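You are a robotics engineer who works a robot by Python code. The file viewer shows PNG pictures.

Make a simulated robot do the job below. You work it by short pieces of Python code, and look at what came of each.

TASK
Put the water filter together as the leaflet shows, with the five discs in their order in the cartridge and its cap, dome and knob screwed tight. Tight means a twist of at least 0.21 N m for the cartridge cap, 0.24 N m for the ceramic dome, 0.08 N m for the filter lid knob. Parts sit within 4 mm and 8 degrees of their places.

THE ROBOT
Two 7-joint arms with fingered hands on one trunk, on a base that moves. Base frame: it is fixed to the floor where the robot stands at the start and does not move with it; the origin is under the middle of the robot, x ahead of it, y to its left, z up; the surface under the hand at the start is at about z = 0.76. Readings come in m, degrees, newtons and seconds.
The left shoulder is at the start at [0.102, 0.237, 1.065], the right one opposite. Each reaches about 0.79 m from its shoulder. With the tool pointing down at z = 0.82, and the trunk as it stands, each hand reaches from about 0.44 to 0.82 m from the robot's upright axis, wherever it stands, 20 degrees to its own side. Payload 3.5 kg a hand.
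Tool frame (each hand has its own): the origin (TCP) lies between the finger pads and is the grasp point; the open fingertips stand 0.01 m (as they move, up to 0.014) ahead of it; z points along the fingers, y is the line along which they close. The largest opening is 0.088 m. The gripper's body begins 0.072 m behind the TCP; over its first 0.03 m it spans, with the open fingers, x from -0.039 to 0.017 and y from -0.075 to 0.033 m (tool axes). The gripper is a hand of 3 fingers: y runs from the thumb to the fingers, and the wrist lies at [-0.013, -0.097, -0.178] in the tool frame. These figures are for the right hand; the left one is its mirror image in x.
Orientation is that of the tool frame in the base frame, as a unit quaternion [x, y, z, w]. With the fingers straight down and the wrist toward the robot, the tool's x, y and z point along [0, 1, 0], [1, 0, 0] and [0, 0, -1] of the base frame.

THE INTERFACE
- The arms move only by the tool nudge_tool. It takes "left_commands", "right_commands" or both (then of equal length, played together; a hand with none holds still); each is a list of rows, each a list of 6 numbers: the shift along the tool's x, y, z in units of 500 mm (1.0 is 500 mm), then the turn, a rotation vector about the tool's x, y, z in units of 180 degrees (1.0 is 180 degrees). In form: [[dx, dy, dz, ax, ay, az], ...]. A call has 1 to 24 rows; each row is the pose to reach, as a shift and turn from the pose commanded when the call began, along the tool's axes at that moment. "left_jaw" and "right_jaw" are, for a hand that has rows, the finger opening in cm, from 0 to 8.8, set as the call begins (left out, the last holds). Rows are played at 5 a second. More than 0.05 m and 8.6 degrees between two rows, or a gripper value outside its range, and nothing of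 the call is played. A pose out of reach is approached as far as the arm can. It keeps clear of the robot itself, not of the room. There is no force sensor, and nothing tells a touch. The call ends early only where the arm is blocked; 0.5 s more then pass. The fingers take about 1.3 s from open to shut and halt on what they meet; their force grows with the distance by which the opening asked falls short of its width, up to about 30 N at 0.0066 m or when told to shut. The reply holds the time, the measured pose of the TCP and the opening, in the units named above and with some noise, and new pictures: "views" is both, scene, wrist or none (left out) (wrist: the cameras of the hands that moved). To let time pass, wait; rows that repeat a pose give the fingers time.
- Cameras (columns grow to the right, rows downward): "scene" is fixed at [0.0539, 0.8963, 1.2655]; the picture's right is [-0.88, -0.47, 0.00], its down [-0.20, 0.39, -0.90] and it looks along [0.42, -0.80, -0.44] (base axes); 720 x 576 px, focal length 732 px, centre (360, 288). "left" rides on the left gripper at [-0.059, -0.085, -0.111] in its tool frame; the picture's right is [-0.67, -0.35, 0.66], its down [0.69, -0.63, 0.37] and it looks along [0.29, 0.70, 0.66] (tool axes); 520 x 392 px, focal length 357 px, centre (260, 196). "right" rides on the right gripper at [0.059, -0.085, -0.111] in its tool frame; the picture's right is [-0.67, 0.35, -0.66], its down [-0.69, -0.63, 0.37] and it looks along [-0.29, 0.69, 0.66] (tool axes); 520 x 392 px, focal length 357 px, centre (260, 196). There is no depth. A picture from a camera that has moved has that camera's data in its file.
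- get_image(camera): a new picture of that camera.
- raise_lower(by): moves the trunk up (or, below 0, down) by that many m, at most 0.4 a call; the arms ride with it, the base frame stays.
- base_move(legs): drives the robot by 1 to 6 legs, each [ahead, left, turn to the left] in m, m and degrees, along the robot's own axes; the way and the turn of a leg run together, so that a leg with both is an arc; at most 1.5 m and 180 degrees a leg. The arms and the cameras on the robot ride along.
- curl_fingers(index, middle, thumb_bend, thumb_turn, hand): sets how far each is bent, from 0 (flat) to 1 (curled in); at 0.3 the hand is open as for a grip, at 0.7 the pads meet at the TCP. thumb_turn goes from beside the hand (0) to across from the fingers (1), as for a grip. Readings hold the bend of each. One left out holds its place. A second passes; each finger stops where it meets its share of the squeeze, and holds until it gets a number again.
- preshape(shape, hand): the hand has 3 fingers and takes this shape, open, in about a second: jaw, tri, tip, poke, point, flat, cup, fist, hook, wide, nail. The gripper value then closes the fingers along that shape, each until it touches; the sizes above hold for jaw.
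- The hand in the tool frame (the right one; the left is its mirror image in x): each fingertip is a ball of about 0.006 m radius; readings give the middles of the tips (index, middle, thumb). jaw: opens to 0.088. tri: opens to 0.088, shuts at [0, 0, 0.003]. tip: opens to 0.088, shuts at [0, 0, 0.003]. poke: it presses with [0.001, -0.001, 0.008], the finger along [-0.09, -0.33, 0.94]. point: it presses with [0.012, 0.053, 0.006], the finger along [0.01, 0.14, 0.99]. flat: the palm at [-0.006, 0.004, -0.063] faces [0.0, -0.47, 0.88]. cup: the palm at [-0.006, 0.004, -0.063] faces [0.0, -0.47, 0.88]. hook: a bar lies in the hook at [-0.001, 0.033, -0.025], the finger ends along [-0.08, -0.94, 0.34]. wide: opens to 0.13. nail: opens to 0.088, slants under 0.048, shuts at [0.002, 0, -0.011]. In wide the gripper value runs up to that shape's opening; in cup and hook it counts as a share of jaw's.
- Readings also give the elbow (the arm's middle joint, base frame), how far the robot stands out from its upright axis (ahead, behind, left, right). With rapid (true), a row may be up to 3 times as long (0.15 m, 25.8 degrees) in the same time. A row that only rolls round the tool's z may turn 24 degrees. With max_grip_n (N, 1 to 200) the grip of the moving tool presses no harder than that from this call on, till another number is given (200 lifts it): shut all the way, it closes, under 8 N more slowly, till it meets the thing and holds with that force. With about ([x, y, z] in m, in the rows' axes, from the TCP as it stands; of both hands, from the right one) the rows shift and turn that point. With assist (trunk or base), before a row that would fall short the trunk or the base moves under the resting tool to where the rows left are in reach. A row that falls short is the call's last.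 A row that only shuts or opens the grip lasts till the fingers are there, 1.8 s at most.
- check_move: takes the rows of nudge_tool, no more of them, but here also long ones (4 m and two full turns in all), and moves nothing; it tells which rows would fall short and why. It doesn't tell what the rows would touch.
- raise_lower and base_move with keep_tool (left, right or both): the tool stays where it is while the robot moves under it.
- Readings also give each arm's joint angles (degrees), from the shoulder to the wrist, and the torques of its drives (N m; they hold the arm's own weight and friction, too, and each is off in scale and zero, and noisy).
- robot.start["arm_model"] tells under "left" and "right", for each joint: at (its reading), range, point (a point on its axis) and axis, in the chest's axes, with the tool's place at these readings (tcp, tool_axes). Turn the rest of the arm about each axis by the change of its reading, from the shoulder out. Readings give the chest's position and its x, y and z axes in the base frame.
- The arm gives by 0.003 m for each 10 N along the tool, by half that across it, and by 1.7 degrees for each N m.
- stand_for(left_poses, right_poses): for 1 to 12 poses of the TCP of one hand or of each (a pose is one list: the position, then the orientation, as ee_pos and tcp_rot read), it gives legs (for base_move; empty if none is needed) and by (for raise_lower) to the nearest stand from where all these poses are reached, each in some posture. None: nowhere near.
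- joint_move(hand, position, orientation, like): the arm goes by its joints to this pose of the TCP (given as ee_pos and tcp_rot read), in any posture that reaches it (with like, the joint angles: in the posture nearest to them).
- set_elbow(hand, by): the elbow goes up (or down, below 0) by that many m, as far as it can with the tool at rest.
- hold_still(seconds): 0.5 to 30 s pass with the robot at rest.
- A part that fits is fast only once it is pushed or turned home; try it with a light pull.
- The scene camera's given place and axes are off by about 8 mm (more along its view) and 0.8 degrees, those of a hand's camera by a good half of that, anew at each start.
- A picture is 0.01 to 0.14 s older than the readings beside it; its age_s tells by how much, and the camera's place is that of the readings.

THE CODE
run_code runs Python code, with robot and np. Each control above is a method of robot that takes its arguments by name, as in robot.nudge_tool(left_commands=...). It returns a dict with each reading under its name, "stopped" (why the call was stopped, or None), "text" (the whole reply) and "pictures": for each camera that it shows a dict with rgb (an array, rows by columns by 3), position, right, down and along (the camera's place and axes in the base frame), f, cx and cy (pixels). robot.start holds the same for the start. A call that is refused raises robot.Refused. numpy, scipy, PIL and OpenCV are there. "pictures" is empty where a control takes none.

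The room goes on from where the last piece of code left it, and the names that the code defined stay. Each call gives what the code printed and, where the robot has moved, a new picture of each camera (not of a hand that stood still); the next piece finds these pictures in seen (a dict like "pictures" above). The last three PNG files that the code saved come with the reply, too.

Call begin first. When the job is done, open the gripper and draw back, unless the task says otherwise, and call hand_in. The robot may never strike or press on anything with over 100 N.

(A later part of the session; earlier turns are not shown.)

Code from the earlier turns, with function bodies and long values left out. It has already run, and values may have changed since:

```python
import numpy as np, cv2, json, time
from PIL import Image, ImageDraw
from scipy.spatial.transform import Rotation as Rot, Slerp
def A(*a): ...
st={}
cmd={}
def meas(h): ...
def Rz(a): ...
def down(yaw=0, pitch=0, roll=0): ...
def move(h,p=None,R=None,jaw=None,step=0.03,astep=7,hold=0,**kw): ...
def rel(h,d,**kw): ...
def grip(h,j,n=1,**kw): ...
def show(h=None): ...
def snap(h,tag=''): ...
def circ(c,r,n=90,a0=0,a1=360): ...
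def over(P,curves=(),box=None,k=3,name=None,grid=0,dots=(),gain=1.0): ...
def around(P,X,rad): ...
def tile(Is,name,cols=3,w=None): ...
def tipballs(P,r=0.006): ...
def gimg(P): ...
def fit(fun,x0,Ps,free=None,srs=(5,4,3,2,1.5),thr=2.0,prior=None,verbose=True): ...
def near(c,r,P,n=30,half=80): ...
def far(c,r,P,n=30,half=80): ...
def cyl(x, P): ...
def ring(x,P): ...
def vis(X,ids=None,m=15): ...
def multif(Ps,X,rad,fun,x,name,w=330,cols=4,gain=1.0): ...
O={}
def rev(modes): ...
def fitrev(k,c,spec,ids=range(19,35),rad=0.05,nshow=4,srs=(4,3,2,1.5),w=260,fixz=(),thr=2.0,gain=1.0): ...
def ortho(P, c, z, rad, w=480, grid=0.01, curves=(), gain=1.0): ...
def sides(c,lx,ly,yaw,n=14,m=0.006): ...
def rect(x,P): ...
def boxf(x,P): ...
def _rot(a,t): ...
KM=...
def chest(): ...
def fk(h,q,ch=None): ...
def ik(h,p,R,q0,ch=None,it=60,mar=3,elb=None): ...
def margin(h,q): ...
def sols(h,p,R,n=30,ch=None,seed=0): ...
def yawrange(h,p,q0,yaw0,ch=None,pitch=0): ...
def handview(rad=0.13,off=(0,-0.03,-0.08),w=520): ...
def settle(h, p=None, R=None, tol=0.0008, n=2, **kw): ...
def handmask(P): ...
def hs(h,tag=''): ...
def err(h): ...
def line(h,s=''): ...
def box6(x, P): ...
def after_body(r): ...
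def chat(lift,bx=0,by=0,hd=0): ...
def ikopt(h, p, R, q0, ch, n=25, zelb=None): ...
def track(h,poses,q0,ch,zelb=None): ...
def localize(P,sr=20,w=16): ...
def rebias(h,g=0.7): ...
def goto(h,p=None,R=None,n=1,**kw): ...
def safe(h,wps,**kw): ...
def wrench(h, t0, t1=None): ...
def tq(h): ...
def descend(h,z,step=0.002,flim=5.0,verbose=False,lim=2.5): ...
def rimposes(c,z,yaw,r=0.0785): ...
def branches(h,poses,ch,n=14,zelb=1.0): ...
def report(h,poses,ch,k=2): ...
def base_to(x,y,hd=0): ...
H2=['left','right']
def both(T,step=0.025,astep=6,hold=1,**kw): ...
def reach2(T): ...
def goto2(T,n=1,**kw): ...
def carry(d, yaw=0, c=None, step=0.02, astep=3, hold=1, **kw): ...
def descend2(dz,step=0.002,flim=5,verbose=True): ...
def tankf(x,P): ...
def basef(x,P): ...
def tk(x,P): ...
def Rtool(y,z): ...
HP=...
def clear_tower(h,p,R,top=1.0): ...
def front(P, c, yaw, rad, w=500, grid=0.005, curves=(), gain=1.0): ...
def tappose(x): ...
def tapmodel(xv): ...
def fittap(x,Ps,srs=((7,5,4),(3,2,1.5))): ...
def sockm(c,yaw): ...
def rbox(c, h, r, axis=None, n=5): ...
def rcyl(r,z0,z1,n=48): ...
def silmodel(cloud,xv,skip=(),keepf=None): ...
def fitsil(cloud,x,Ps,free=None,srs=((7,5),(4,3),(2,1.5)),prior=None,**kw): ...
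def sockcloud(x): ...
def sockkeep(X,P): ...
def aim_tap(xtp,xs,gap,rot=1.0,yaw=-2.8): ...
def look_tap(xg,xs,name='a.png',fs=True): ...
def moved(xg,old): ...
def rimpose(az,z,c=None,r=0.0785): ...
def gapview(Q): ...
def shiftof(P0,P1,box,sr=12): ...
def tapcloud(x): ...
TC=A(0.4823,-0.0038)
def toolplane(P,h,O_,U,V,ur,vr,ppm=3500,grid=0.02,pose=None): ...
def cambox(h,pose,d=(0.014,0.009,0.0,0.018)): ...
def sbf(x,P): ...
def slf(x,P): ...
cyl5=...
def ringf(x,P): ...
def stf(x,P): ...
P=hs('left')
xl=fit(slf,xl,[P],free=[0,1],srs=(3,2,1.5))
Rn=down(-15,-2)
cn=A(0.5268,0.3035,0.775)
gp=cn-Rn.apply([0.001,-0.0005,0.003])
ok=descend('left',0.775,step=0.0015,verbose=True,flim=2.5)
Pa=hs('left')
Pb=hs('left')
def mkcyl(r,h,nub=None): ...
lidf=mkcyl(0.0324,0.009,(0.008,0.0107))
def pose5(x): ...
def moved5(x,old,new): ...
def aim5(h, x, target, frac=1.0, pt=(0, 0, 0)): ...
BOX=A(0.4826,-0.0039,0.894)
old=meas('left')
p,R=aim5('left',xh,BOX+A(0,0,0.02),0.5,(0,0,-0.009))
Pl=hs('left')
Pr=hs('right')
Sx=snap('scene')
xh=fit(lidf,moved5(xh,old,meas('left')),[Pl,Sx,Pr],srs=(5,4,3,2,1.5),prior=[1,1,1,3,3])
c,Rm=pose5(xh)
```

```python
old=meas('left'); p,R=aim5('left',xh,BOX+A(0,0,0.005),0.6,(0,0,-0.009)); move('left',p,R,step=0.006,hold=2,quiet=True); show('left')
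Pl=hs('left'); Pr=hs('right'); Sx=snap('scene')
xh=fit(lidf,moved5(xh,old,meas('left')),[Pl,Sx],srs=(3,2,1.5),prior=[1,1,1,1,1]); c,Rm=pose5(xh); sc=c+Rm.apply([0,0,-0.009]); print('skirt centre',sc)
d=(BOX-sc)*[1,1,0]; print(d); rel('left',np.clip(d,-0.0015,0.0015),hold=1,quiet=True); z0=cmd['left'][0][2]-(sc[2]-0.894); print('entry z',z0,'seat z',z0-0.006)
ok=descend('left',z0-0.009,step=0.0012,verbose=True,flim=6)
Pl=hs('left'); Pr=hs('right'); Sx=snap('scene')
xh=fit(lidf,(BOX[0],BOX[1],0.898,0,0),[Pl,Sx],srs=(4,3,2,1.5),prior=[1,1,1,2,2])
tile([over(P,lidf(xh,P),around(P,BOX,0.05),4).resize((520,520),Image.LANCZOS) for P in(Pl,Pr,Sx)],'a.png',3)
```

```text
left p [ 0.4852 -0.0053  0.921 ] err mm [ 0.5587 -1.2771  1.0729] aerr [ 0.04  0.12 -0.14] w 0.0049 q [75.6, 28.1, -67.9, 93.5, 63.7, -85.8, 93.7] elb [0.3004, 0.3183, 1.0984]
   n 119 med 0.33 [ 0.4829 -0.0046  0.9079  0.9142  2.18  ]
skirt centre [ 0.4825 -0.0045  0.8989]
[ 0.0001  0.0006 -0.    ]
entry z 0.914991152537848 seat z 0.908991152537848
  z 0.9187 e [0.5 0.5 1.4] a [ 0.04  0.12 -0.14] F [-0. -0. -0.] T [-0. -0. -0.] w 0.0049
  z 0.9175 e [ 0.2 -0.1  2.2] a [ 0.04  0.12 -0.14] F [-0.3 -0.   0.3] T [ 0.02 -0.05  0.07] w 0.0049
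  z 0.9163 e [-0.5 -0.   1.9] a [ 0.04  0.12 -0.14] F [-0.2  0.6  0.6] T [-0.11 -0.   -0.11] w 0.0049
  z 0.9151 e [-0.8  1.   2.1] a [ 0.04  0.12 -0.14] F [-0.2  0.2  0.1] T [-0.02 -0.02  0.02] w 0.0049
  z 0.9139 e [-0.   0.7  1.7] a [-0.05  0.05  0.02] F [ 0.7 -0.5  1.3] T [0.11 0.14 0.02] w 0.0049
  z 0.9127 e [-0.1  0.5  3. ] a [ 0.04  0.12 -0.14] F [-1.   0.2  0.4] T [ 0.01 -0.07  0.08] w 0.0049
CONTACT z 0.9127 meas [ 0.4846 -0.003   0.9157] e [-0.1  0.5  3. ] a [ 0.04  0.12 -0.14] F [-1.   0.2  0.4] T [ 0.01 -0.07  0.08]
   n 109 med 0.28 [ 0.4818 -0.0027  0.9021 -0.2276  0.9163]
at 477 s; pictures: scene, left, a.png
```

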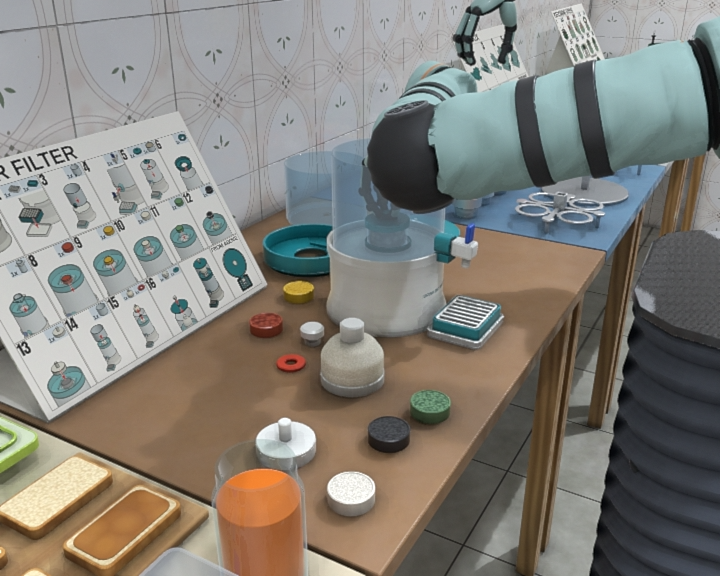

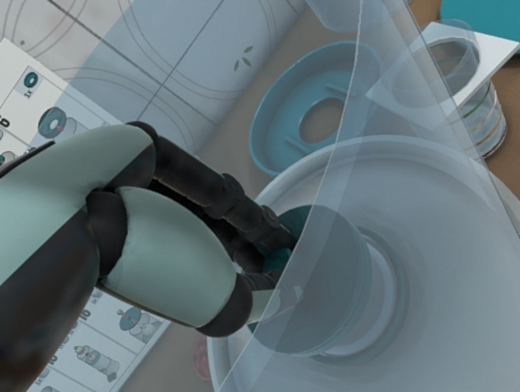

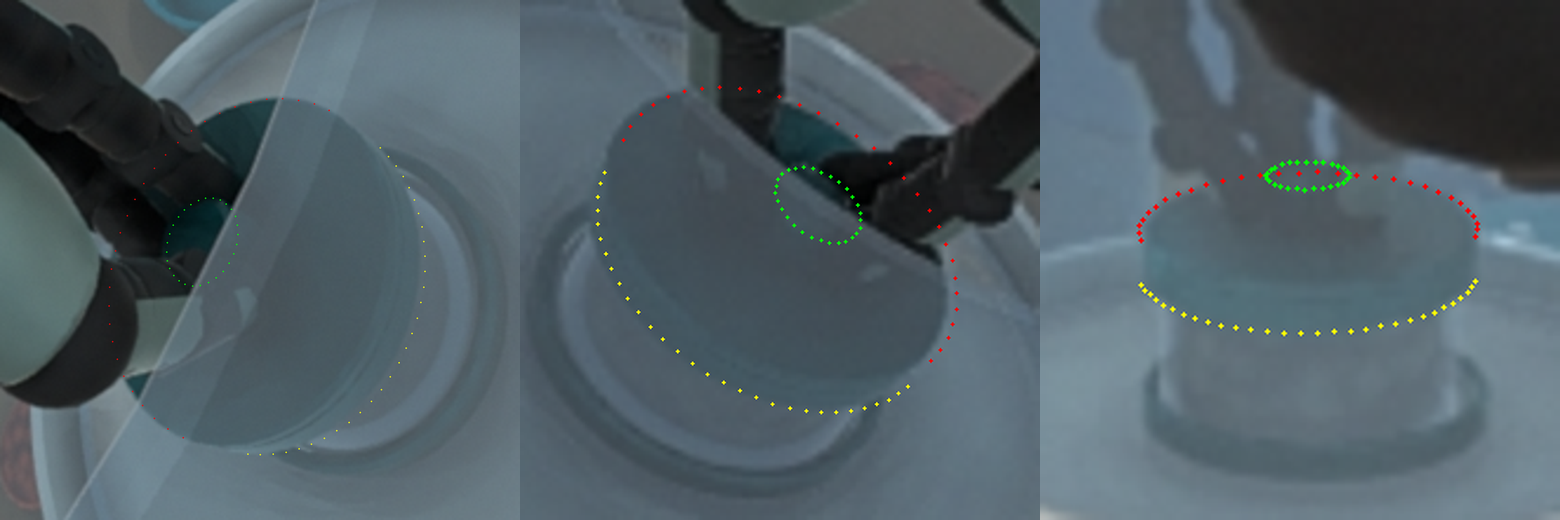

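```python
lib=r'''
def descend(h,z,step=0.002,flim=5.0,verbose=False,lim=3.5,t0=None):
    e0=err(h)[0][2]; fixed=t0 is not None
    while cmd[h][0][2]>z+1e-6:
        r=rel(h,(0,0,-min(step,cmd[h][0][2]-z)),hold=1,quiet=True)
        if t0 is None: t0=tq(h)
        W=wrench(h,t0); e_,a_=err(h)
        if verbose: print('  z %.4f'%cmd[h][0][2],'m %.4f'%meas(h)[0][2],'e',e_.round(1),'a',a_.round(2),'F',W[:3].round(1),'w',st[h+'_grip_width'])
        if r['stopped'] or W[2]>flim or e_[2]-e0>max(lim,flim*0.4+1.5): print('CONTACT z %.4f'%cmd[h][0][2],'meas',meas(h)[0],'e',e_.round(1),'a',a_.round(2),'F',W[:3].round(1),'T',W[3:].round(2)); descend.t0=t0; return False
        if abs(W[2])<1.2 and not fixed: t0=0.7*t0+0.3*tq(h)
    if not verbose: print('at',meas(h)[0],'e',err(h)[0].round(1))
    descend.t0=t0; return True
'''
open('lib16.py','w').write(lib); exec(lib)
ok=descend('left',0.901,step=0.0012,verbose=True,flim=10)
Pl=hs('left'); Pr=hs('right'); Sx=snap('scene'); print(st['left_fingertips'])
xh=fit(lidf,(BOX[0],BOX[1],0.898,0,0),[Pl,Sx],srs=(4,3,2,1.5),prior=[1,1,1,2,2])
tile([over(P,lidf(xh,P),around(P,BOX,0.05),4).resize((520,520),Image.LANCZOS) for P in(Pl,Sx)]+[over(Pr,[circ((*TC,0.9997),0.08)],(0,0,260,260),2)],'a.png',3)
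```

```text
z 0.9115 m 0.9119 e [-1.2  0.1  0.4] a [ 0.04  0.12 -0.14] F [-0. -0. -0.] w 0.0049
  z 0.9103 m 0.9113 e [0.9 0.7 1. ] a [ 0.04  0.12 -0.14] F [-2.5  3.3  0.5] w 0.0049
  z 0.9091 m 0.9107 e [0.3 0.3 1.6] a [ 0.04  0.12 -0.14] F [-4.8  3.5  3.5] w 0.0049
  z 0.9079 m 0.9102 e [ 1.2 -1.4  2.3] a [-0.07 -0.11  0.03] F [-2.1 -0.   6.1] w 0.0049
  z 0.9067 m 0.9100 e [ 1.3 -1.3  3.3] a [-0.07 -0.11  0.03] F [-2.  -0.1  9.4] w 0.0049
  z 0.9055 m 0.9099 e [ 1.4 -1.5  4.4] a [-0.07 -0.11  0.12] F [-4.4  4.  12.8] w 0.005
CONTACT z 0.9055 meas [ 0.4861 -0.005   0.9099] e [ 1.4 -1.5  4.4] a [-0.07 -0.11  0.12] F [-4.4  4.  12.8] T [-0.35  0.09 -0.17]
[[-0.006, 0.0062, 0.0039], [0.0092, 0.0038, 0.0011], [0.0005, -0.0149, 0.0015]]
   n 124 med 0.21 [ 0.4837 -0.0046  0.8975  0.0931  0.7134]
at 480 s; pictures: scene, left, a.png
```

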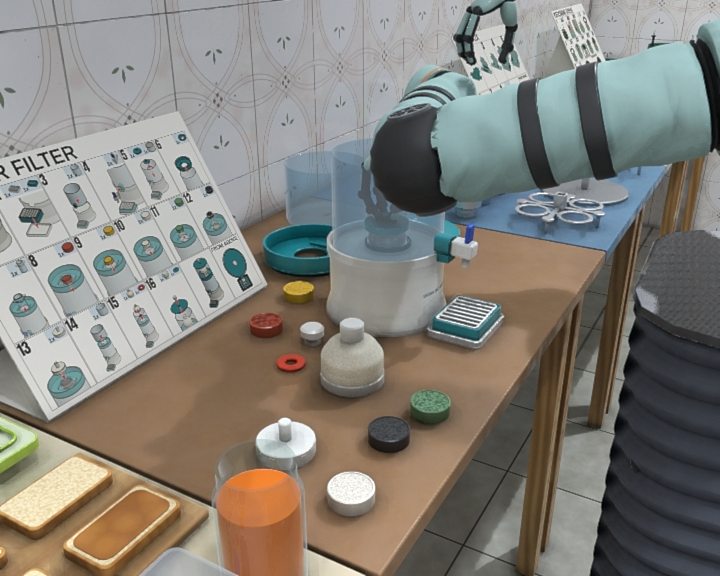

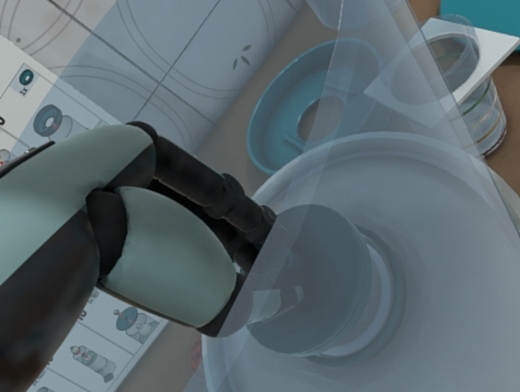

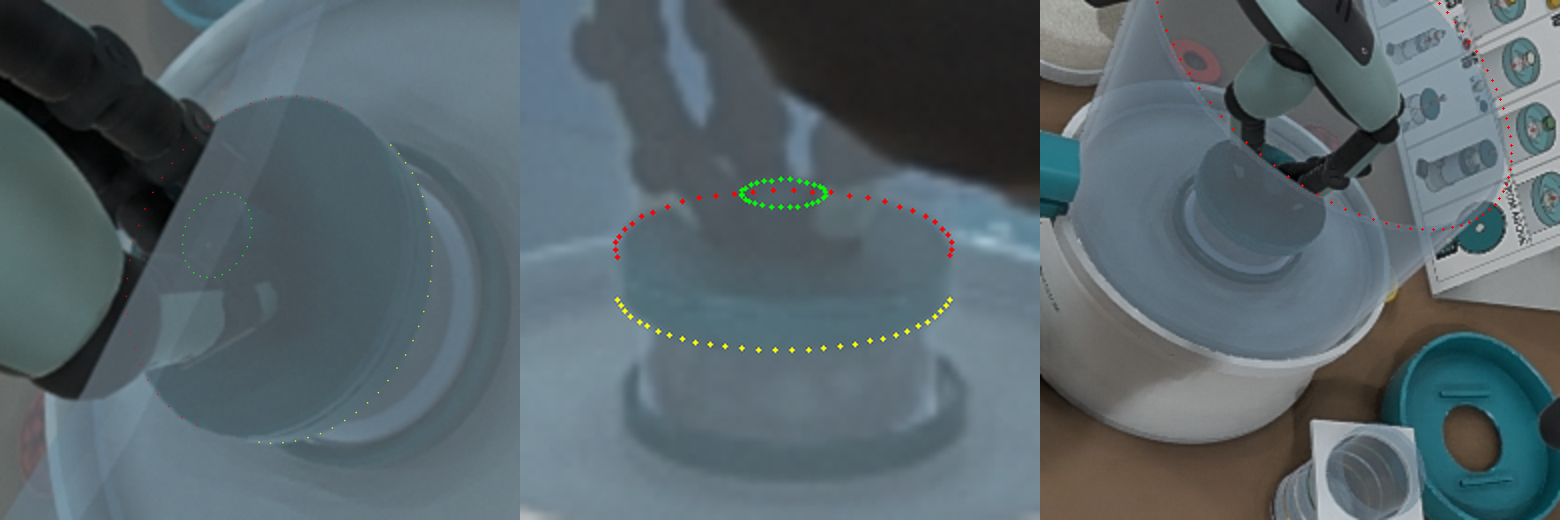

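```python
ok=descend('left',0.9015,step=0.0013,verbose=True,flim=22,t0=descend.t0)
move('left',A(cmd['left'][0][0],cmd['left'][0][1],0.9095),step=0.003,hold=1,quiet=True)
grip('left',3.4,3,quiet=True); rel('left',(0,0,0.04),step=0.008,hold=1,quiet=True); rebias('left')
Pl=hs('left'); Pr=hs('right'); Sx=snap('scene')
xh=fit(lidf,(BOX[0],BOX[1],0.898,0,0),[Pl,Sx],srs=(4,3,2,1.5),prior=[1,1,1,2,2])
tile([over(P,lidf(xh,P),around(P,BOX,0.05),4).resize((520,520),Image.LANCZOS) for P in(Pl,Pr,Sx)],'a.png',3)
rel('left',(0,0,0.12),step=0.02,quiet=True)
seq=[rimposes((0.678,-0.112),0.787,-2.5),rimposes((0.678,-0.112),1.07,-2.5),rimposes(TC,1.06,-3),rimposes(TC,1.02,-3)]
for lift,bx,by in[(0.1,0,-0.06),(0.05,0,-0.06),(0.0,0,-0.06),(0.0,0,-0.11),(-0.05,0,-0.06)]:
    print(lift,bx,by); ch=chat(lift,bx,by)
    for h in H2:
        t=track(h,[s_[h] for s_ in seq[::-1]],A(70,55,-50,90,130,-88,-15),ch,zelb=1.05)
        print('  ',h,None if t is None else [(round(margin(h,q).min()),round(q[3])) for q in t])
```

```text
z 0.9042 m 0.9097 e [ 0.9 -1.5  5.5] a [-0.07 -0.11  0.12] F [ 0.   0.9 15.4] w 0.005
  z 0.9029 m 0.9097 e [ 0.8 -1.4  6.8] a [-0.23 -0.09  0.03] F [-2.4  1.5 19. ] w 0.005
  z 0.9016 m 0.9088 e [0.7 0.8 7.2] a [-0.23 -0.09  0.03] F [-3.5  4.8 22.1] w 0.0053
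CONTACT z 0.9016 meas [ 0.4854 -0.0027  0.9088] e [0.7 0.8 7.2] a [-0.23 -0.09  0.03] F [-3.5  4.8 22.1] T [-0.28  0.39 -0.19]
   n 169 med 0.37 [ 0.4817 -0.0034  0.8985  0.4315  1.079 ]
0.1 0 -0.06
   left None
   right None
0.05 0 -0.06
   left None
   right None
0.0 0 -0.06
   left None
   right None
0.0 0 -0.11
   left None
   right None
-0.05 0 -0.06
   left None
   right None
at 488 s; pictures: scene, left, a.png
```

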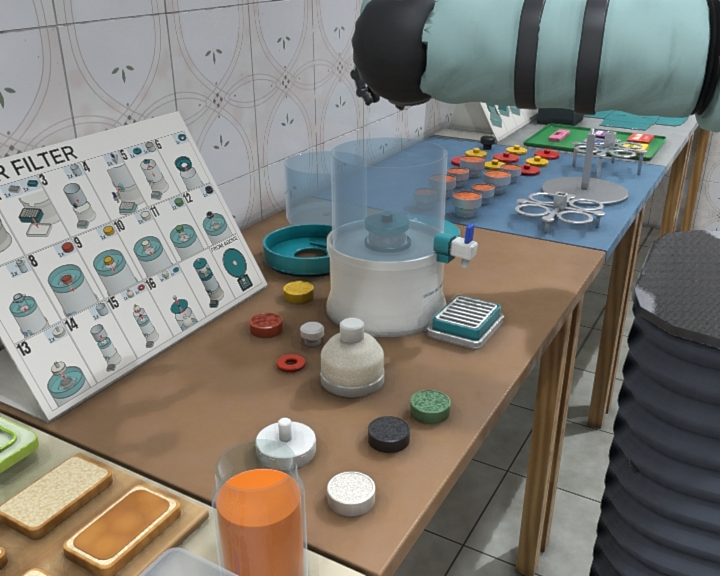

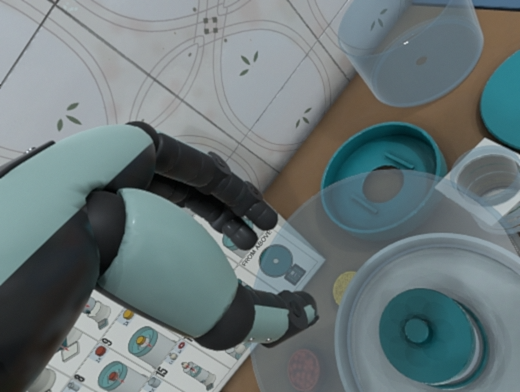

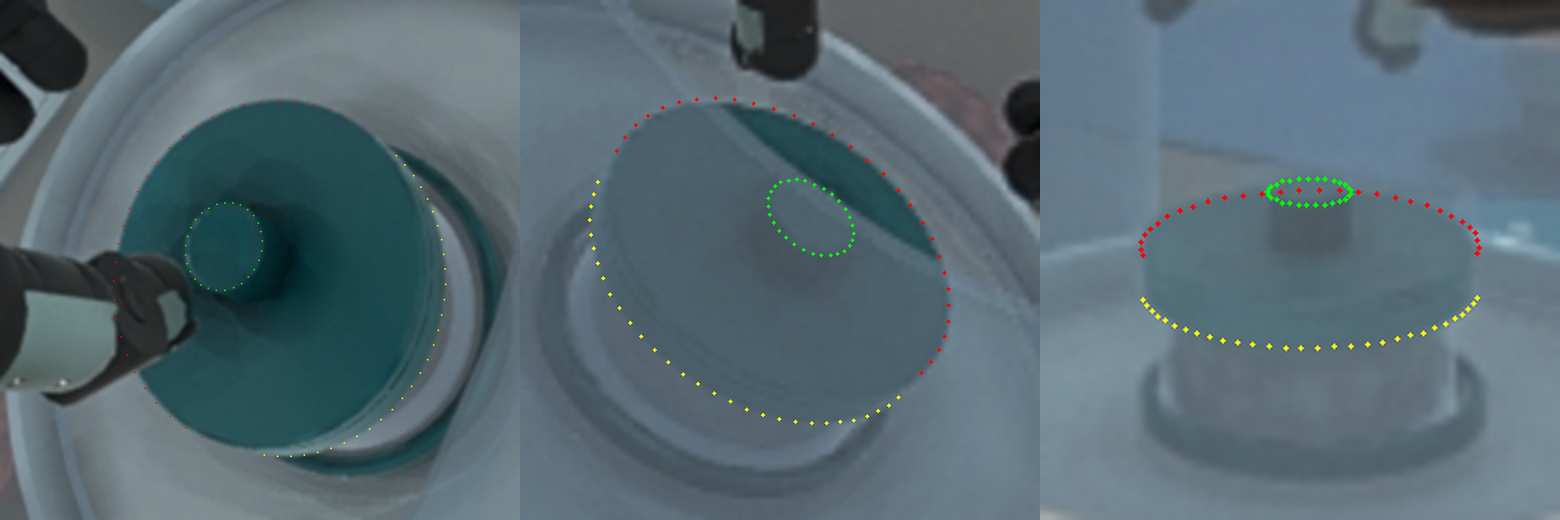

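```python
import inspect, os
Ps=snap('scene'); Pl=hs('left'); Pr=hs('right')
Image.fromarray(Ps['rgb']).resize((1440,1152),Image.BICUBIC).save('a.png')
tile([Image.fromarray(Pl['rgb']),Image.fromarray(Pr['rgb'])],'b.png',2)
show(); print(st['robot x, y, heading'], st['chest position']); print({k:v for k,v in st.items() if k!='text'})
print(KM['left']['rg'].T, KM['right']['rg'].T)
print(O.keys())
```

```text
left p [ 0.485  -0.0031  1.0704] err mm [0.0854 0.1069 0.34  ] aerr [-0.15  0.06 -0.04] w 0.0339 q [90.1, 32.5, -59.5, 95.5, 85.7, -99.5, 95.3] elb [0.3095, 0.3176, 1.1837]
right p [ 0.4206 -0.2175  1.1   ] err mm [-1.4 -2.7  0.8] aerr [ 0.21 -0.1   0.1 ] w 0.0362 q [88.0, 92.2, -68.2, 116.6, 120.0, -63.9, 23.6] elb [0.1316, -0.4703, 1.2651]
[-0.0513, 0.0298, -0.1] [-0.0442, 0.0307, 1.1742]
{'stopped': None, 'time_s': 487.5, 'left_ee_pos': [0.485, -0.0031, 1.0704], 'left_tcp_rot': [0.794, 0.607, -0.009, 0.03], 'left_grip_width': 0.0339, 'left_shape': 'jaw', 'left_bend': [0.55, 0.55, 0.55, 1.0], 'left_fingertips': [[-0.0046, 0.0233, 0.003], [0.0094, 0.0222, 0.0027], [0.0002, -0.0233, 0.0015]], 'left_joint angles': [90.1, 32.5, -59.5, 95.5, 85.7, -99.5, 95.3], 'left_joint torques': [16.41, 1.9, 8.4, -0.14, -0.39, 0.04, -0.05], 'left_elbow': [0.3095, 0.3176, 1.1837], 'right_ee_pos': [0.4206, -0.2175, 1.1], 'right_tcp_rot': [0.421, 0.907, -0.001, 0.001], 'right_grip_width': 0.0362, 'right_shape': 'jaw', 'right_bend': [0.53, 0.53, 0.53, 1.0], 'right_fingertips': [[0.0042, 0.0237, 0.0022], [-0.0097, 0.0239, 0.0031], [-0.0007, -0.0252, 0.0028]], 'right_joint angles': [88.0, 92.2, -68.2, 116.6, 120.0, -63.9, 23.6], 'right_joint torques': [8.83, 2.0, 5.07, -1.52, 0.15, 0.42, -0.03], 'right_elbow': [0.1316, -0.4703, 1.2651], 'trunk travel left (down, up)': [-0.25, 0.205], 'robot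 x, y, heading': [-0.0513, 0.0298, -0.1], 'stands out': [0.591, 0.253, 0.343, 0.578], 'chest position': [-0.0442, 0.0307, 1.1742], 'chest axes': [[0.9934, 0.003, -0.1143], [-0.0029, 1.0, 0.0012], [0.1143, -0.0009, 0.9934]], 'arm_model': {'left': {'at': [65.77, 105.42, -15.02, 119.76, 128.34, -101.32, 74.66], 'range': [[-66.0, 170.0], [-23.0, 147.0], [-147.0, 147.0], [2.0, 144.0], [-164.0, 164.0], [-164.0, 164.0], [-172.0, 172.0]], 'point': [[0.0362, 0.1721, 0.0007], [0.0543, 0.236, 0.012], [0.0567, 0.3226, 0.0377], [0.0806, 0.5178, 0.1189], [0.1391, 0.4761, 0.1825], [0.2429, 0.3436, 0.2798], [0.2858, 0.3437, 0.2455]], 'axis': [[0.0012, -0.9551, -0.2963], [0.4076, -0.2701, 0.8723], [-0.0269, -0.9584, -0.2842], [0.776, 0.1592, -0.6104], [-0.5337, 0.6814, -0.5008], [-0.9121, -0.2299, -0.3394], [-0.7807, -0.0011, 0.6249]], 'slides': [False, False, False, False, False, False, False], 'tcp': [0.3808, 0.3312, 0.1315], 'tool_axes': [[-0.001, 1.0, 0.0004], [0.9689, 0.0009, 0.2474], [0.2474, 0.0006, -0.9689]]}, 'right': {'at': [130.17, 66.11, -72.68, 119.72, -125.16, 110.73, -132.69], 'range': [[-66.0, 170.0], [-23.0, 147.0], [-147.0, 147.0], [2.0, 144.0], [-164.0, 164.0], [-164.0, 164.0], [-172.0, 172.0]], 'point': [[0.0362, -0.1739, 0.0004], [0.0514, -0.2316, 0.0317], [0.0966, -0.2854, 0.0885], [0.2123, -0.3877, 0.2349], [0.2355, -0.3003, 0.2669], [0.2474, -0.1073, 0.2868], [0.2904, -0.1072, 0.2524]], 'axis': [[-0.0008, -0.9556, 0.2947], [0.6475, -0.2251, -0.7281], [0.5002, -0.5953, 0.6289], [-0.7893, -0.0147, 0.6138], [0.0613, 0.9928, 0.1027], [-0.0082, 0.588, -0.8089], [0.7802, 0.0012, -0.6255]], 'slides': [False, False, False, False, False, False, False], 'tcp': [0.3852, -0.0944, 0.1384], 'tool_axes': [[-0.0006, 1.0, 0.0011], [0.9691, 0.0004, 0.2467], [0.2467, 0.0012, -0.9691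]]}}, "left joints allow a turn about the tool's z of": [120.0, -80.0], 'taken': '', "right joints allow a turn about the tool's z of": [140.0, -60.0]}
[[ -66.  -23. -147.    2. -164. -164. -172.]
 [ 170.  147.  147.  144.  164.  164.  172.]] [[ -66.  -23. -147.    2. -164. -164. -172.]
 [ 170.  147.  147.  144.  164.  164.  172.]]
dict_keys(['red', 'yellow', 'white', 'green', 'black', 'cap', 'dome', 'knob', 'washer', 'stones', 'slid', 'base', 'ltank', 'utank', 'collar', 'lid', 'cart', 'grate', 'drip', 'holder', 'flange'])
at 488 s; pictures: a.png, b.png
```

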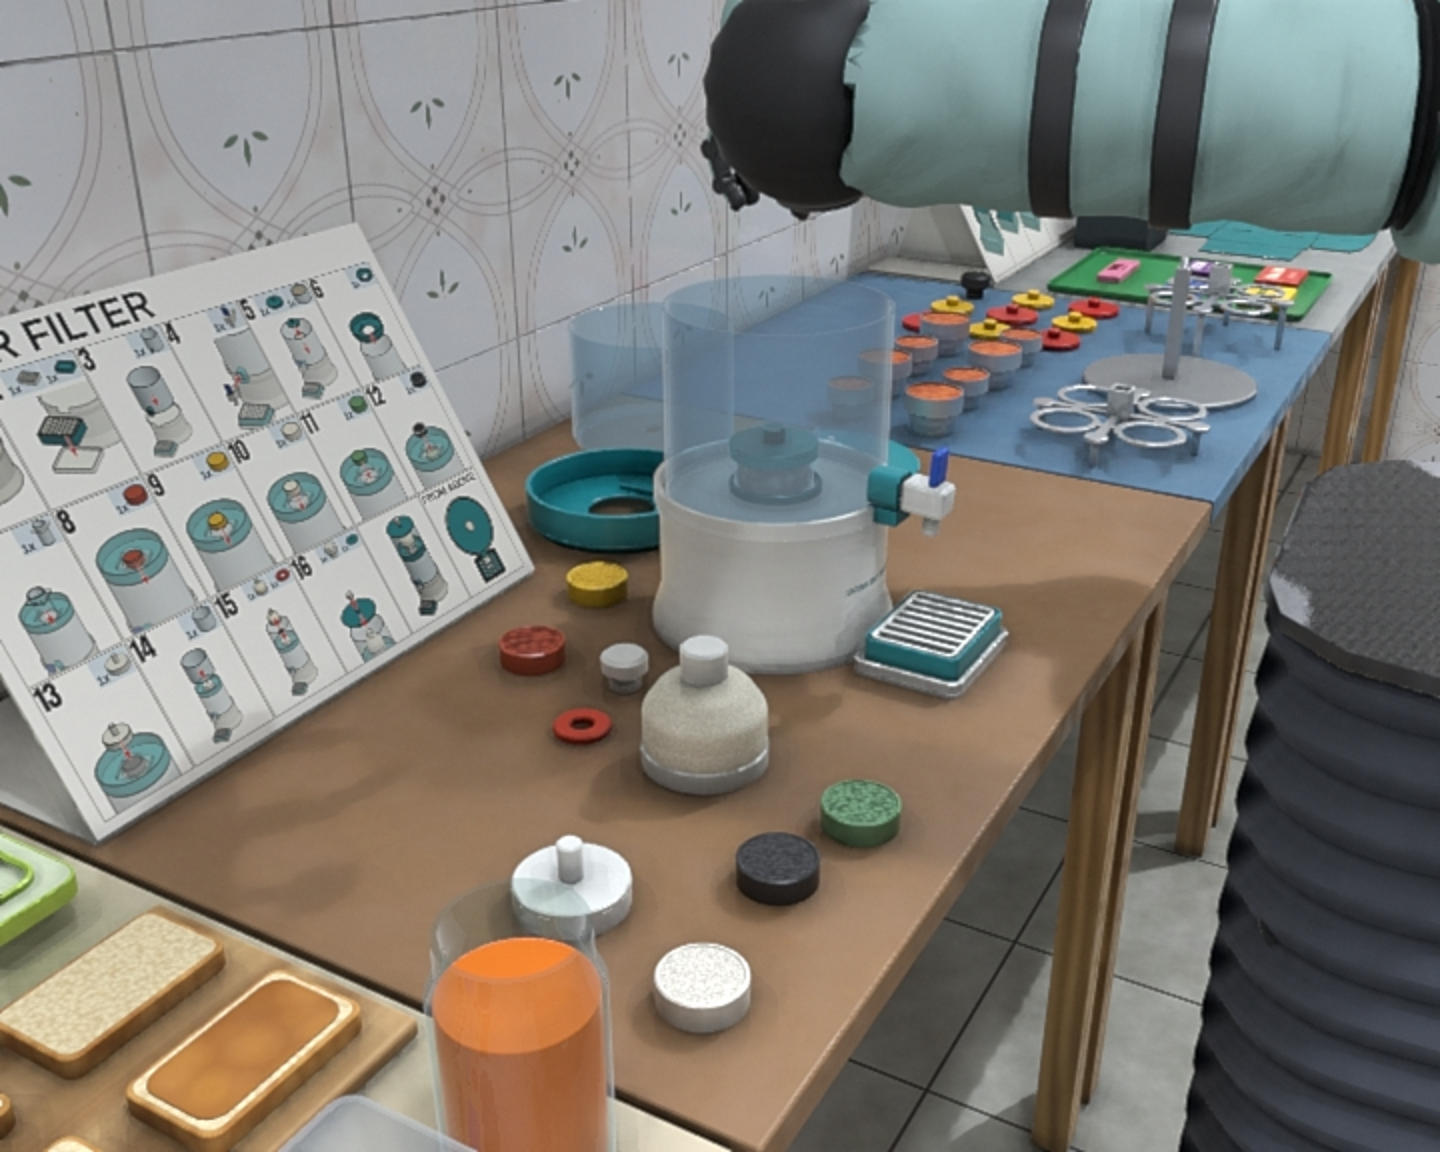

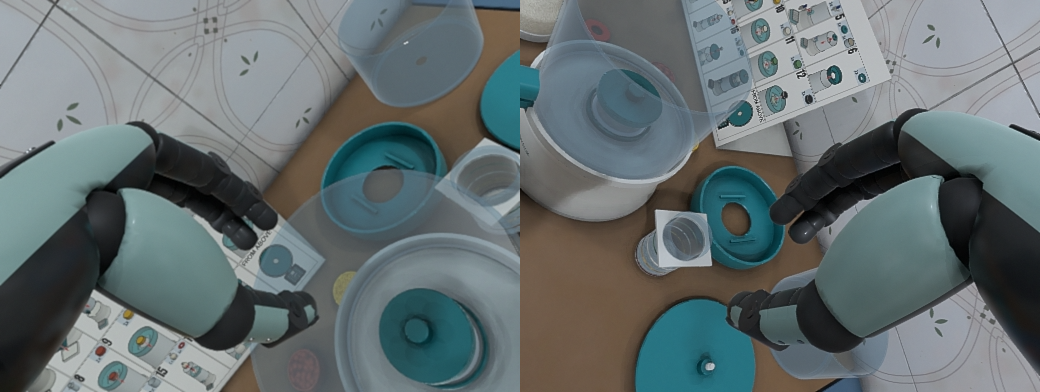

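```python
print(O['collar'],O['cart'],O['flange'],O['utank'],O['lid'])
CC=A(0.6777,-0.1123)
for lift,bx,by in[(0.1,-0.05,0.03),(0.1,0,0),(0.05,0,0),(0.0,-0.02,0),(0.05,-0.02,-0.05)]:
    ch=chat(lift,bx,by)
    for az in(-120,-130):
        poses=[rimpose(az,0.781,CC,0.078),rimpose(az,0.95,CC,0.078),rimpose(az,1.07,A(0.62,-0.11),0.078),rimpose(az,1.07,TC,0.078),rimpose(az,1.015,TC,0.078)]
        t=track('right',poses,st['right_joint angles'],ch)
        print(lift,bx,by,az,None if t is None else [(int(margin('right',q).min()),int(margin('right',q).argmin())+1) for q in t], None if t is None else t[0].round())
```

```text
[ 0.6777 -0.1123  0.0791  0.793   0.0766  0.7959  0.0285  0.7698  0.0799  0.7664] [ 0.5396 -0.1463  0.0295  0.8475  0.0258  0.8563  0.0268  0.759 ] [ 0.5386 -0.1466  0.8383  0.0662  0.0663 -9.1745] [ 0.7537 -0.3012  0.0775  0.8769  0.0739  0.7586  0.0077  0.7688] [ 0.5619 -0.297   0.0831  0.7688  0.0048  0.787 ]
0.1 -0.05 0.03 -120 None None
0.1 -0.05 0.03 -130 None None
0.1 0 0 -120 [(28, 4), (56, 4), (49, 5), (27, 4), (26, 4)] [ 62.  25. -39.  30. 105. -66. -46.]
0.1 0 0 -130 [(47, 4), (64, 5), (54, 4), (21, 4), (20, 4)] [ 59.  33. -51.  50.  99. -53. -24.]
0.05 0 0 -120 [(55, 4), (56, 5), (42, 5), (25, 4), (22, 4)] [ 61.  36. -38.  57. 101. -71. -26.]
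0.05 0 0 -130 [(65, 2), (62, 5), (47, 5), (20, 4), (17, 4)] [ 60.  43. -49.  69.  95. -60.  -8.]
0.0 -0.02 0 -120 [(62, 4), (52, 5), (36, 5), (30, 4), (25, 4)] [ 66.  40. -33.  64. 101. -80. -17.]
0.0 -0.02 0 -130 [(68, 5), (57, 5), (41, 5), (25, 4), (20, 4)] [ 65.  46. -42.  75.  95. -69.  -1.]
0.05 -0.02 -0.05 -120 [(45, 4), (58, 5), (47, 5), (32, 4), (29, 4)] [ 68.  30. -45.  47. 102. -67. -27.]
0.05 -0.02 -0.05 -130 [(58, 4), (63, 5), (52, 5), (28, 4), (25, 4)] [ 68.  36. -57.  60.  96. -55.  -7.]
at 488 s; pictures: none, as the robot has not moved
```

```python
safe('left',[((0.42,0.30,1.14),down(-15))])
after_body(robot.raise_lower(by=-0.05))
base_to(-0.02,-0.03,0)
AZ=-120
def clr(h,p,R,c,r,top):
    X=p+R.apply(HP[h]); d=np.hypot(X[:,0]-c[0],X[:,1]-c[1])-r
    return np.min(np.maximum(d,X[:,2]-top))
p,R=rimpose(AZ,0.781,CC,0.078)
print(HP['right'].shape,'cart',clr('right',p,R,(0.539,-0.1465),0.047,0.857),'utank',clr('right',p,R,(0.7537,-0.3012),0.08,0.877))
safe('right',[((0.56,-0.22,1.03),R),(p+A(0,0,0.12),R)],jaw=3.6)
goto('right',p+A(0,0,0.07),R); show()
P=hs('right'); Ps=snap('scene')
cv=[circ((*CC,0.796),0.080),circ((*CC,0.796),0.076),circ((*CC,0.770),0.0285)]
over(P,cv+tipballs(P),None,2,'a.png')
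```

```text
base [-0.0214, -0.0281, 0.5]
(6, 3) cart 0.030702304950034412 utank 0.08123056492063115
left p [0.4509 0.244  1.0892] err mm [-1.2  1.3 -2. ] aerr [0. 0. 0.] w 0.0339 q [75.5, 92.7, -38.8, 122.2, 114.8, -88.0, 64.6] elb [0.1682, 0.4878, 1.193]
right p [ 0.6386 -0.1808  0.8511] err mm [-0.1  -0.95  0.1 ] aerr [-0.22  0.06  0.09] w 0.0362 q [71.6, 40.3, -49.4, 57.6, 110.0, -70.8, -19.5] elb [0.3296, -0.3758, 1.041]
at 498 s; pictures: scene, right, left, a.png
```

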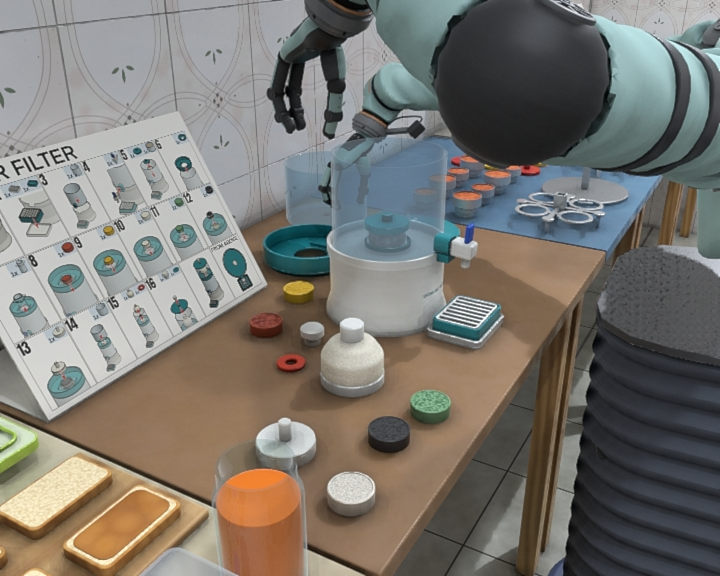

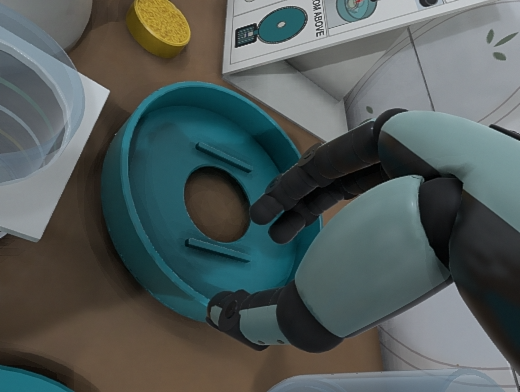

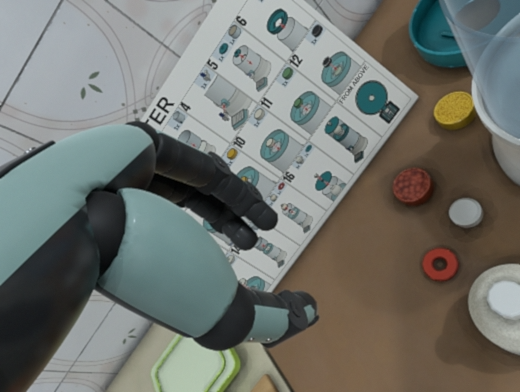

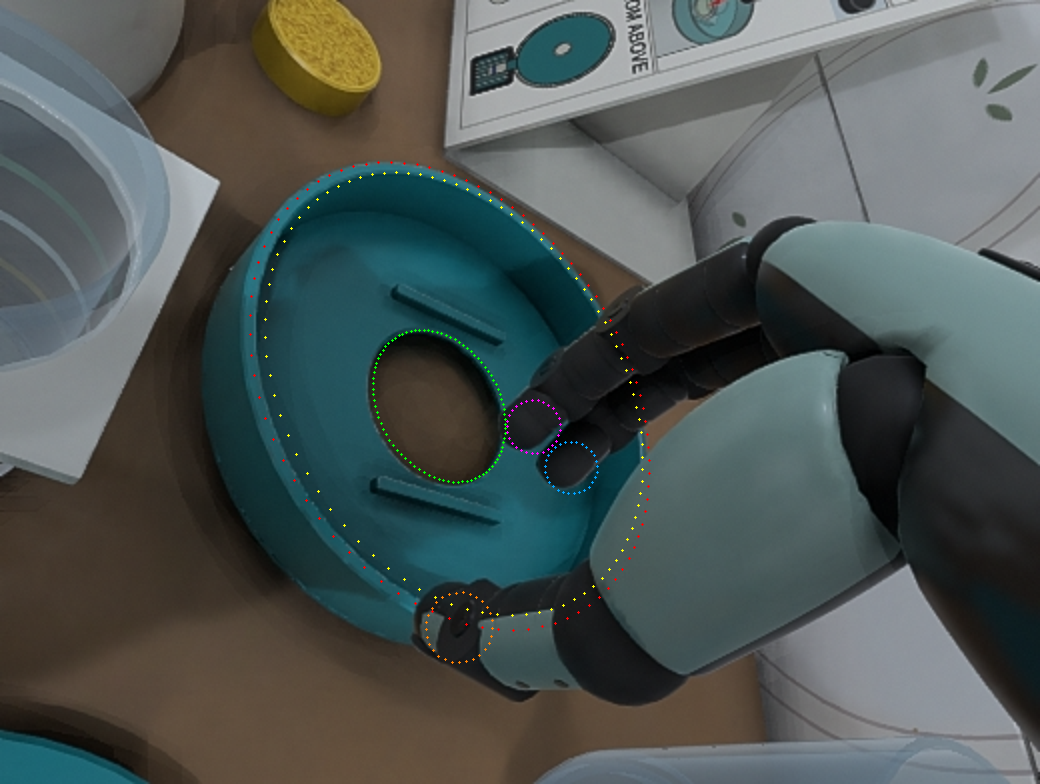

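```python
P_col0=P
grip('right',2.4,3)
p,R=rimpose(AZ,0.784,CC,0.0775)
goto('right',p+A(0,0,0.025),R)
P_col1=hs('right')
descend('right',0.784,step=0.003,flim=5,verbose=True)
P_col2=hs('right')
tile([over(Q,cv+tipballs(Q),None,2) for Q in(P_col1,P_col2)],'a.png',2,800)
```

```text
z 0.8060 m 0.8067 e [ 0.4 -1.3  0.7] a [ 0.02 -0.36 -0.49] F [-0. -0. -0.] w 0.024
  z 0.8030 m 0.8035 e [ 1.2 -0.8  0.5] a [ 0.02 -0.36 -0.49] F [ 1.6  0.4 -1. ] w 0.024
  z 0.8000 m 0.8001 e [-0.1 -2.3  0.1] a [ 0.02 -0.36 -0.49] F [-2.9 -0.   0.7] w 0.024
  z 0.7970 m 0.7974 e [ 0.4 -1.4  0.4] a [ 0.02 -0.36 -0.49] F [-0.1 -0.   0.1] w 0.024
  z 0.7940 m 0.7918 e [ 2.2  0.1 -2.2] a [-0.09 -0.33 -0.49] F [-7.5 -1.6  1.9] w 0.024
  z 0.7910 m 0.7899 e [ 1.8 -0.2 -1.1] a [ 0.02 -0.36 -0.49] F [-0.2  0.   0.1] w 0.024
  z 0.7880 m 0.7886 e [ 1.6 -1.   0.6] a [ 0.02 -0.36 -0.49] F [ 1.5 -0.  -0.5] w 0.024
  z 0.7850 m 0.7855 e [ 1.4 -0.4  0.5] a [ 0.02 -0.36 -0.49] F [-0.1 -0.4  1.3] w 0.024
  z 0.7840 m 0.7848 e [ 1.1 -1.2  0.8] a [ 0.02 -0.36 -0.49] F [-5.1 -0.7  1.3] w 0.024
at 506 s; pictures: scene, right, a.png
```

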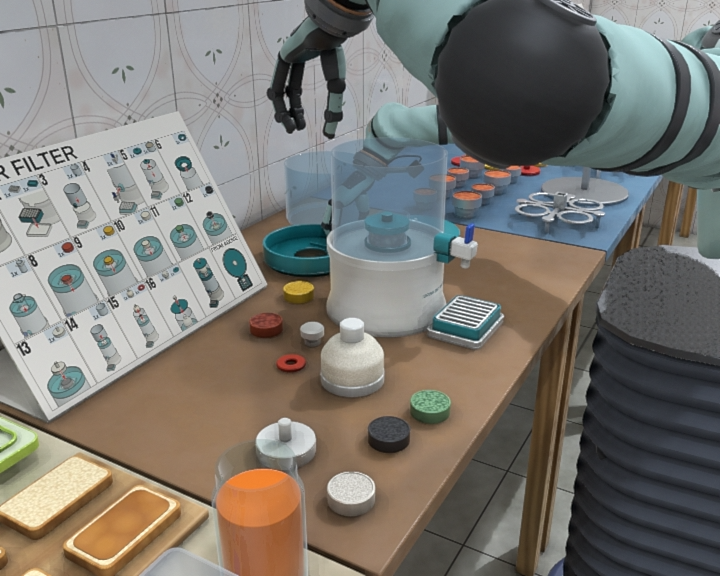

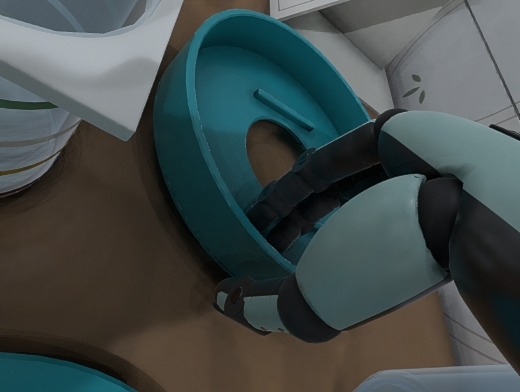

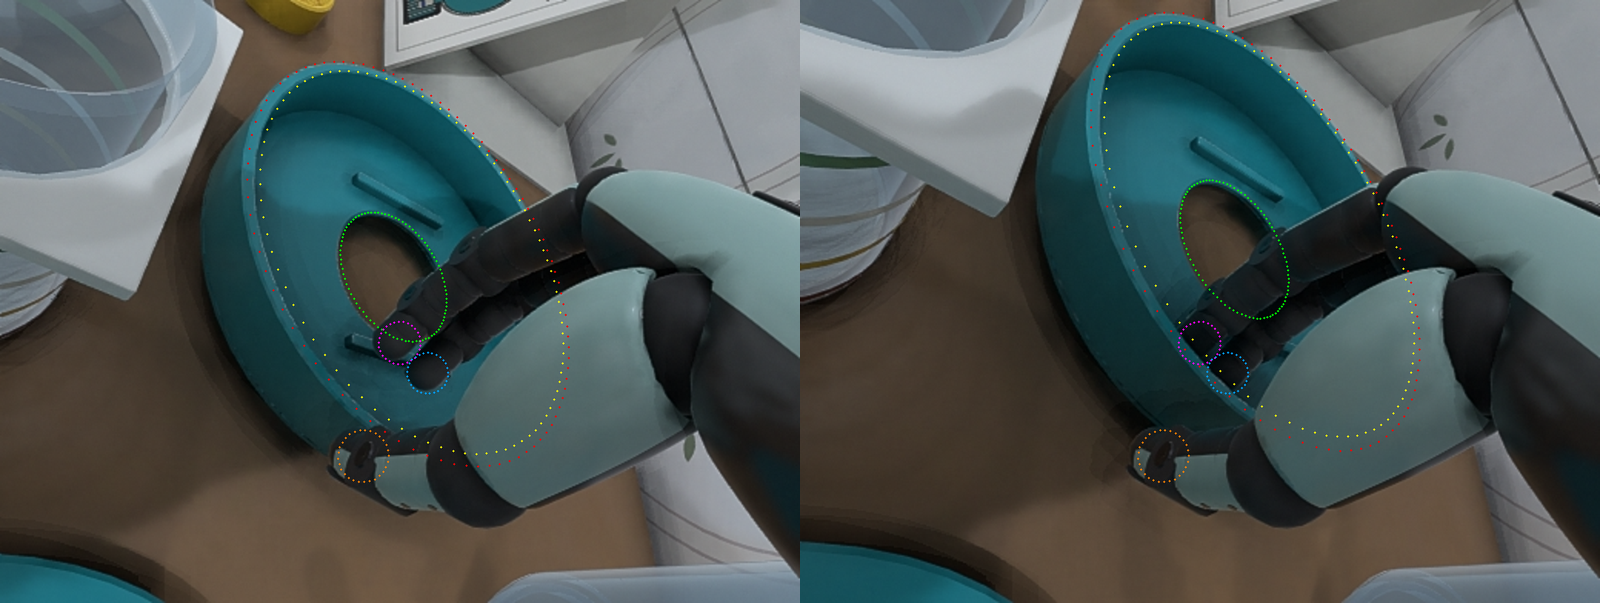

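```python
open('lib17.py','w').write('''
def colmodel(x,P):  # cx cy zrim rx ry yaw | ro ri depth rhole ribY ribL ribH ribW wallH
    c=A(x[:3]); R=Rot.from_rotvec(np.radians([x[3],x[4],0]))*Rz(x[5]); ro,ri,dp,rh,ry_,rl,rz_,rw,wh=x[6:15]
    cam=R.inv().apply(P['position']-c); Q={'position':cam}
    out=[circ((0,0,0),ro,90),circ((0,0,0),ri,90),circ((0,0,-dp),rh,50),near((0,0,-wh),ro,Q,40)]
    for s_ in(-1,1):
        sg=np.sign(cam[1]-s_*ry_)
        out.append(np.linspace((-rl+.003,s_*ry_+sg*rw,-dp),(rl-.003,s_*ry_+sg*rw,-dp),16)); out.append(np.linspace((-rl+.003,s_*ry_-sg*rw,-dp+rz_),(rl-.003,s_*ry_-sg*rw,-dp+rz_),16))
    return [c+R.apply(o) for o in out]
''');exec(open('lib17.py').read())
xc=A(0.6777,-0.1123,0.7955,0,0,-2.5,0.080,0.076,0.026,0.0285,0.0365,0.025,0.004,0.002,0.0296)
xc=fit(colmodel,xc,[P_col0,P_col1,P_col2],free=[0,1,2,5,6,7,8,9,10,12,13,14],srs=(4,3,2,1.5),prior=[.003,.003,.003,1,1,3,.002,.002,.002,.002,.002,.002,.002,.001,.002])
grip('right',0,2,max_grip_n=28); print(st['right_grip_width'],st['right_fingertips'])
Pa=hs('right'); xa=fit(colmodel,xc,[Pa],free=range(6),srs=(8,6,4,2,1.5))
t0=tq('right')
rel('right',(0,0,0.025),step=0.005,hold=2,quiet=True); print(st['right_grip_width'],wrench('right',t0).round(2))
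Pb=hs('right'); xb=xa.copy(); xb[:3]+=meas('right')[0]-Pa['meas'][0]
xb=fit(colmodel,xb,[Pb],free=range(6),srs=(16,12,8,6,4,2,1.5))
tile([over(Q,colmodel(x,Q),(100,0,420,320),3) for Q,x in((P_col2,xc),(Pa,xa),(Pb,xb))],'a.png',3,600)
```

```text
n 631 med 0.28 [ 0.6756 -0.1146  0.7965  0.      0.     -2.7183  0.0798  0.0757  0.0254  0.0282  0.0351  0.025   0.0082  0.0002  0.0269]
0.0 [[0.0044, 0.0035, 0.0014], [-0.0088, 0.0049, 0.0032], [-0.0003, -0.0069, 0.0022]]
   n 186 med 0.15 [ 0.676  -0.1153  0.7967 -0.2342  0.248  -2.8731  0.0798  0.0757  0.0254  0.0282  0.0351  0.025   0.0082  0.0002  0.0269]
0.0 [ 1.65  0.66 -1.02  0.02  0.33  0.18]
   n 100 med 0.54 [ 0.6731 -0.1215  0.8277  0.8264 -0.426  -9.0097  0.0798  0.0757  0.0254  0.0282  0.0351  0.025   0.0082  0.0002  0.0269]
at 509 s; pictures: scene, right, a.png
```

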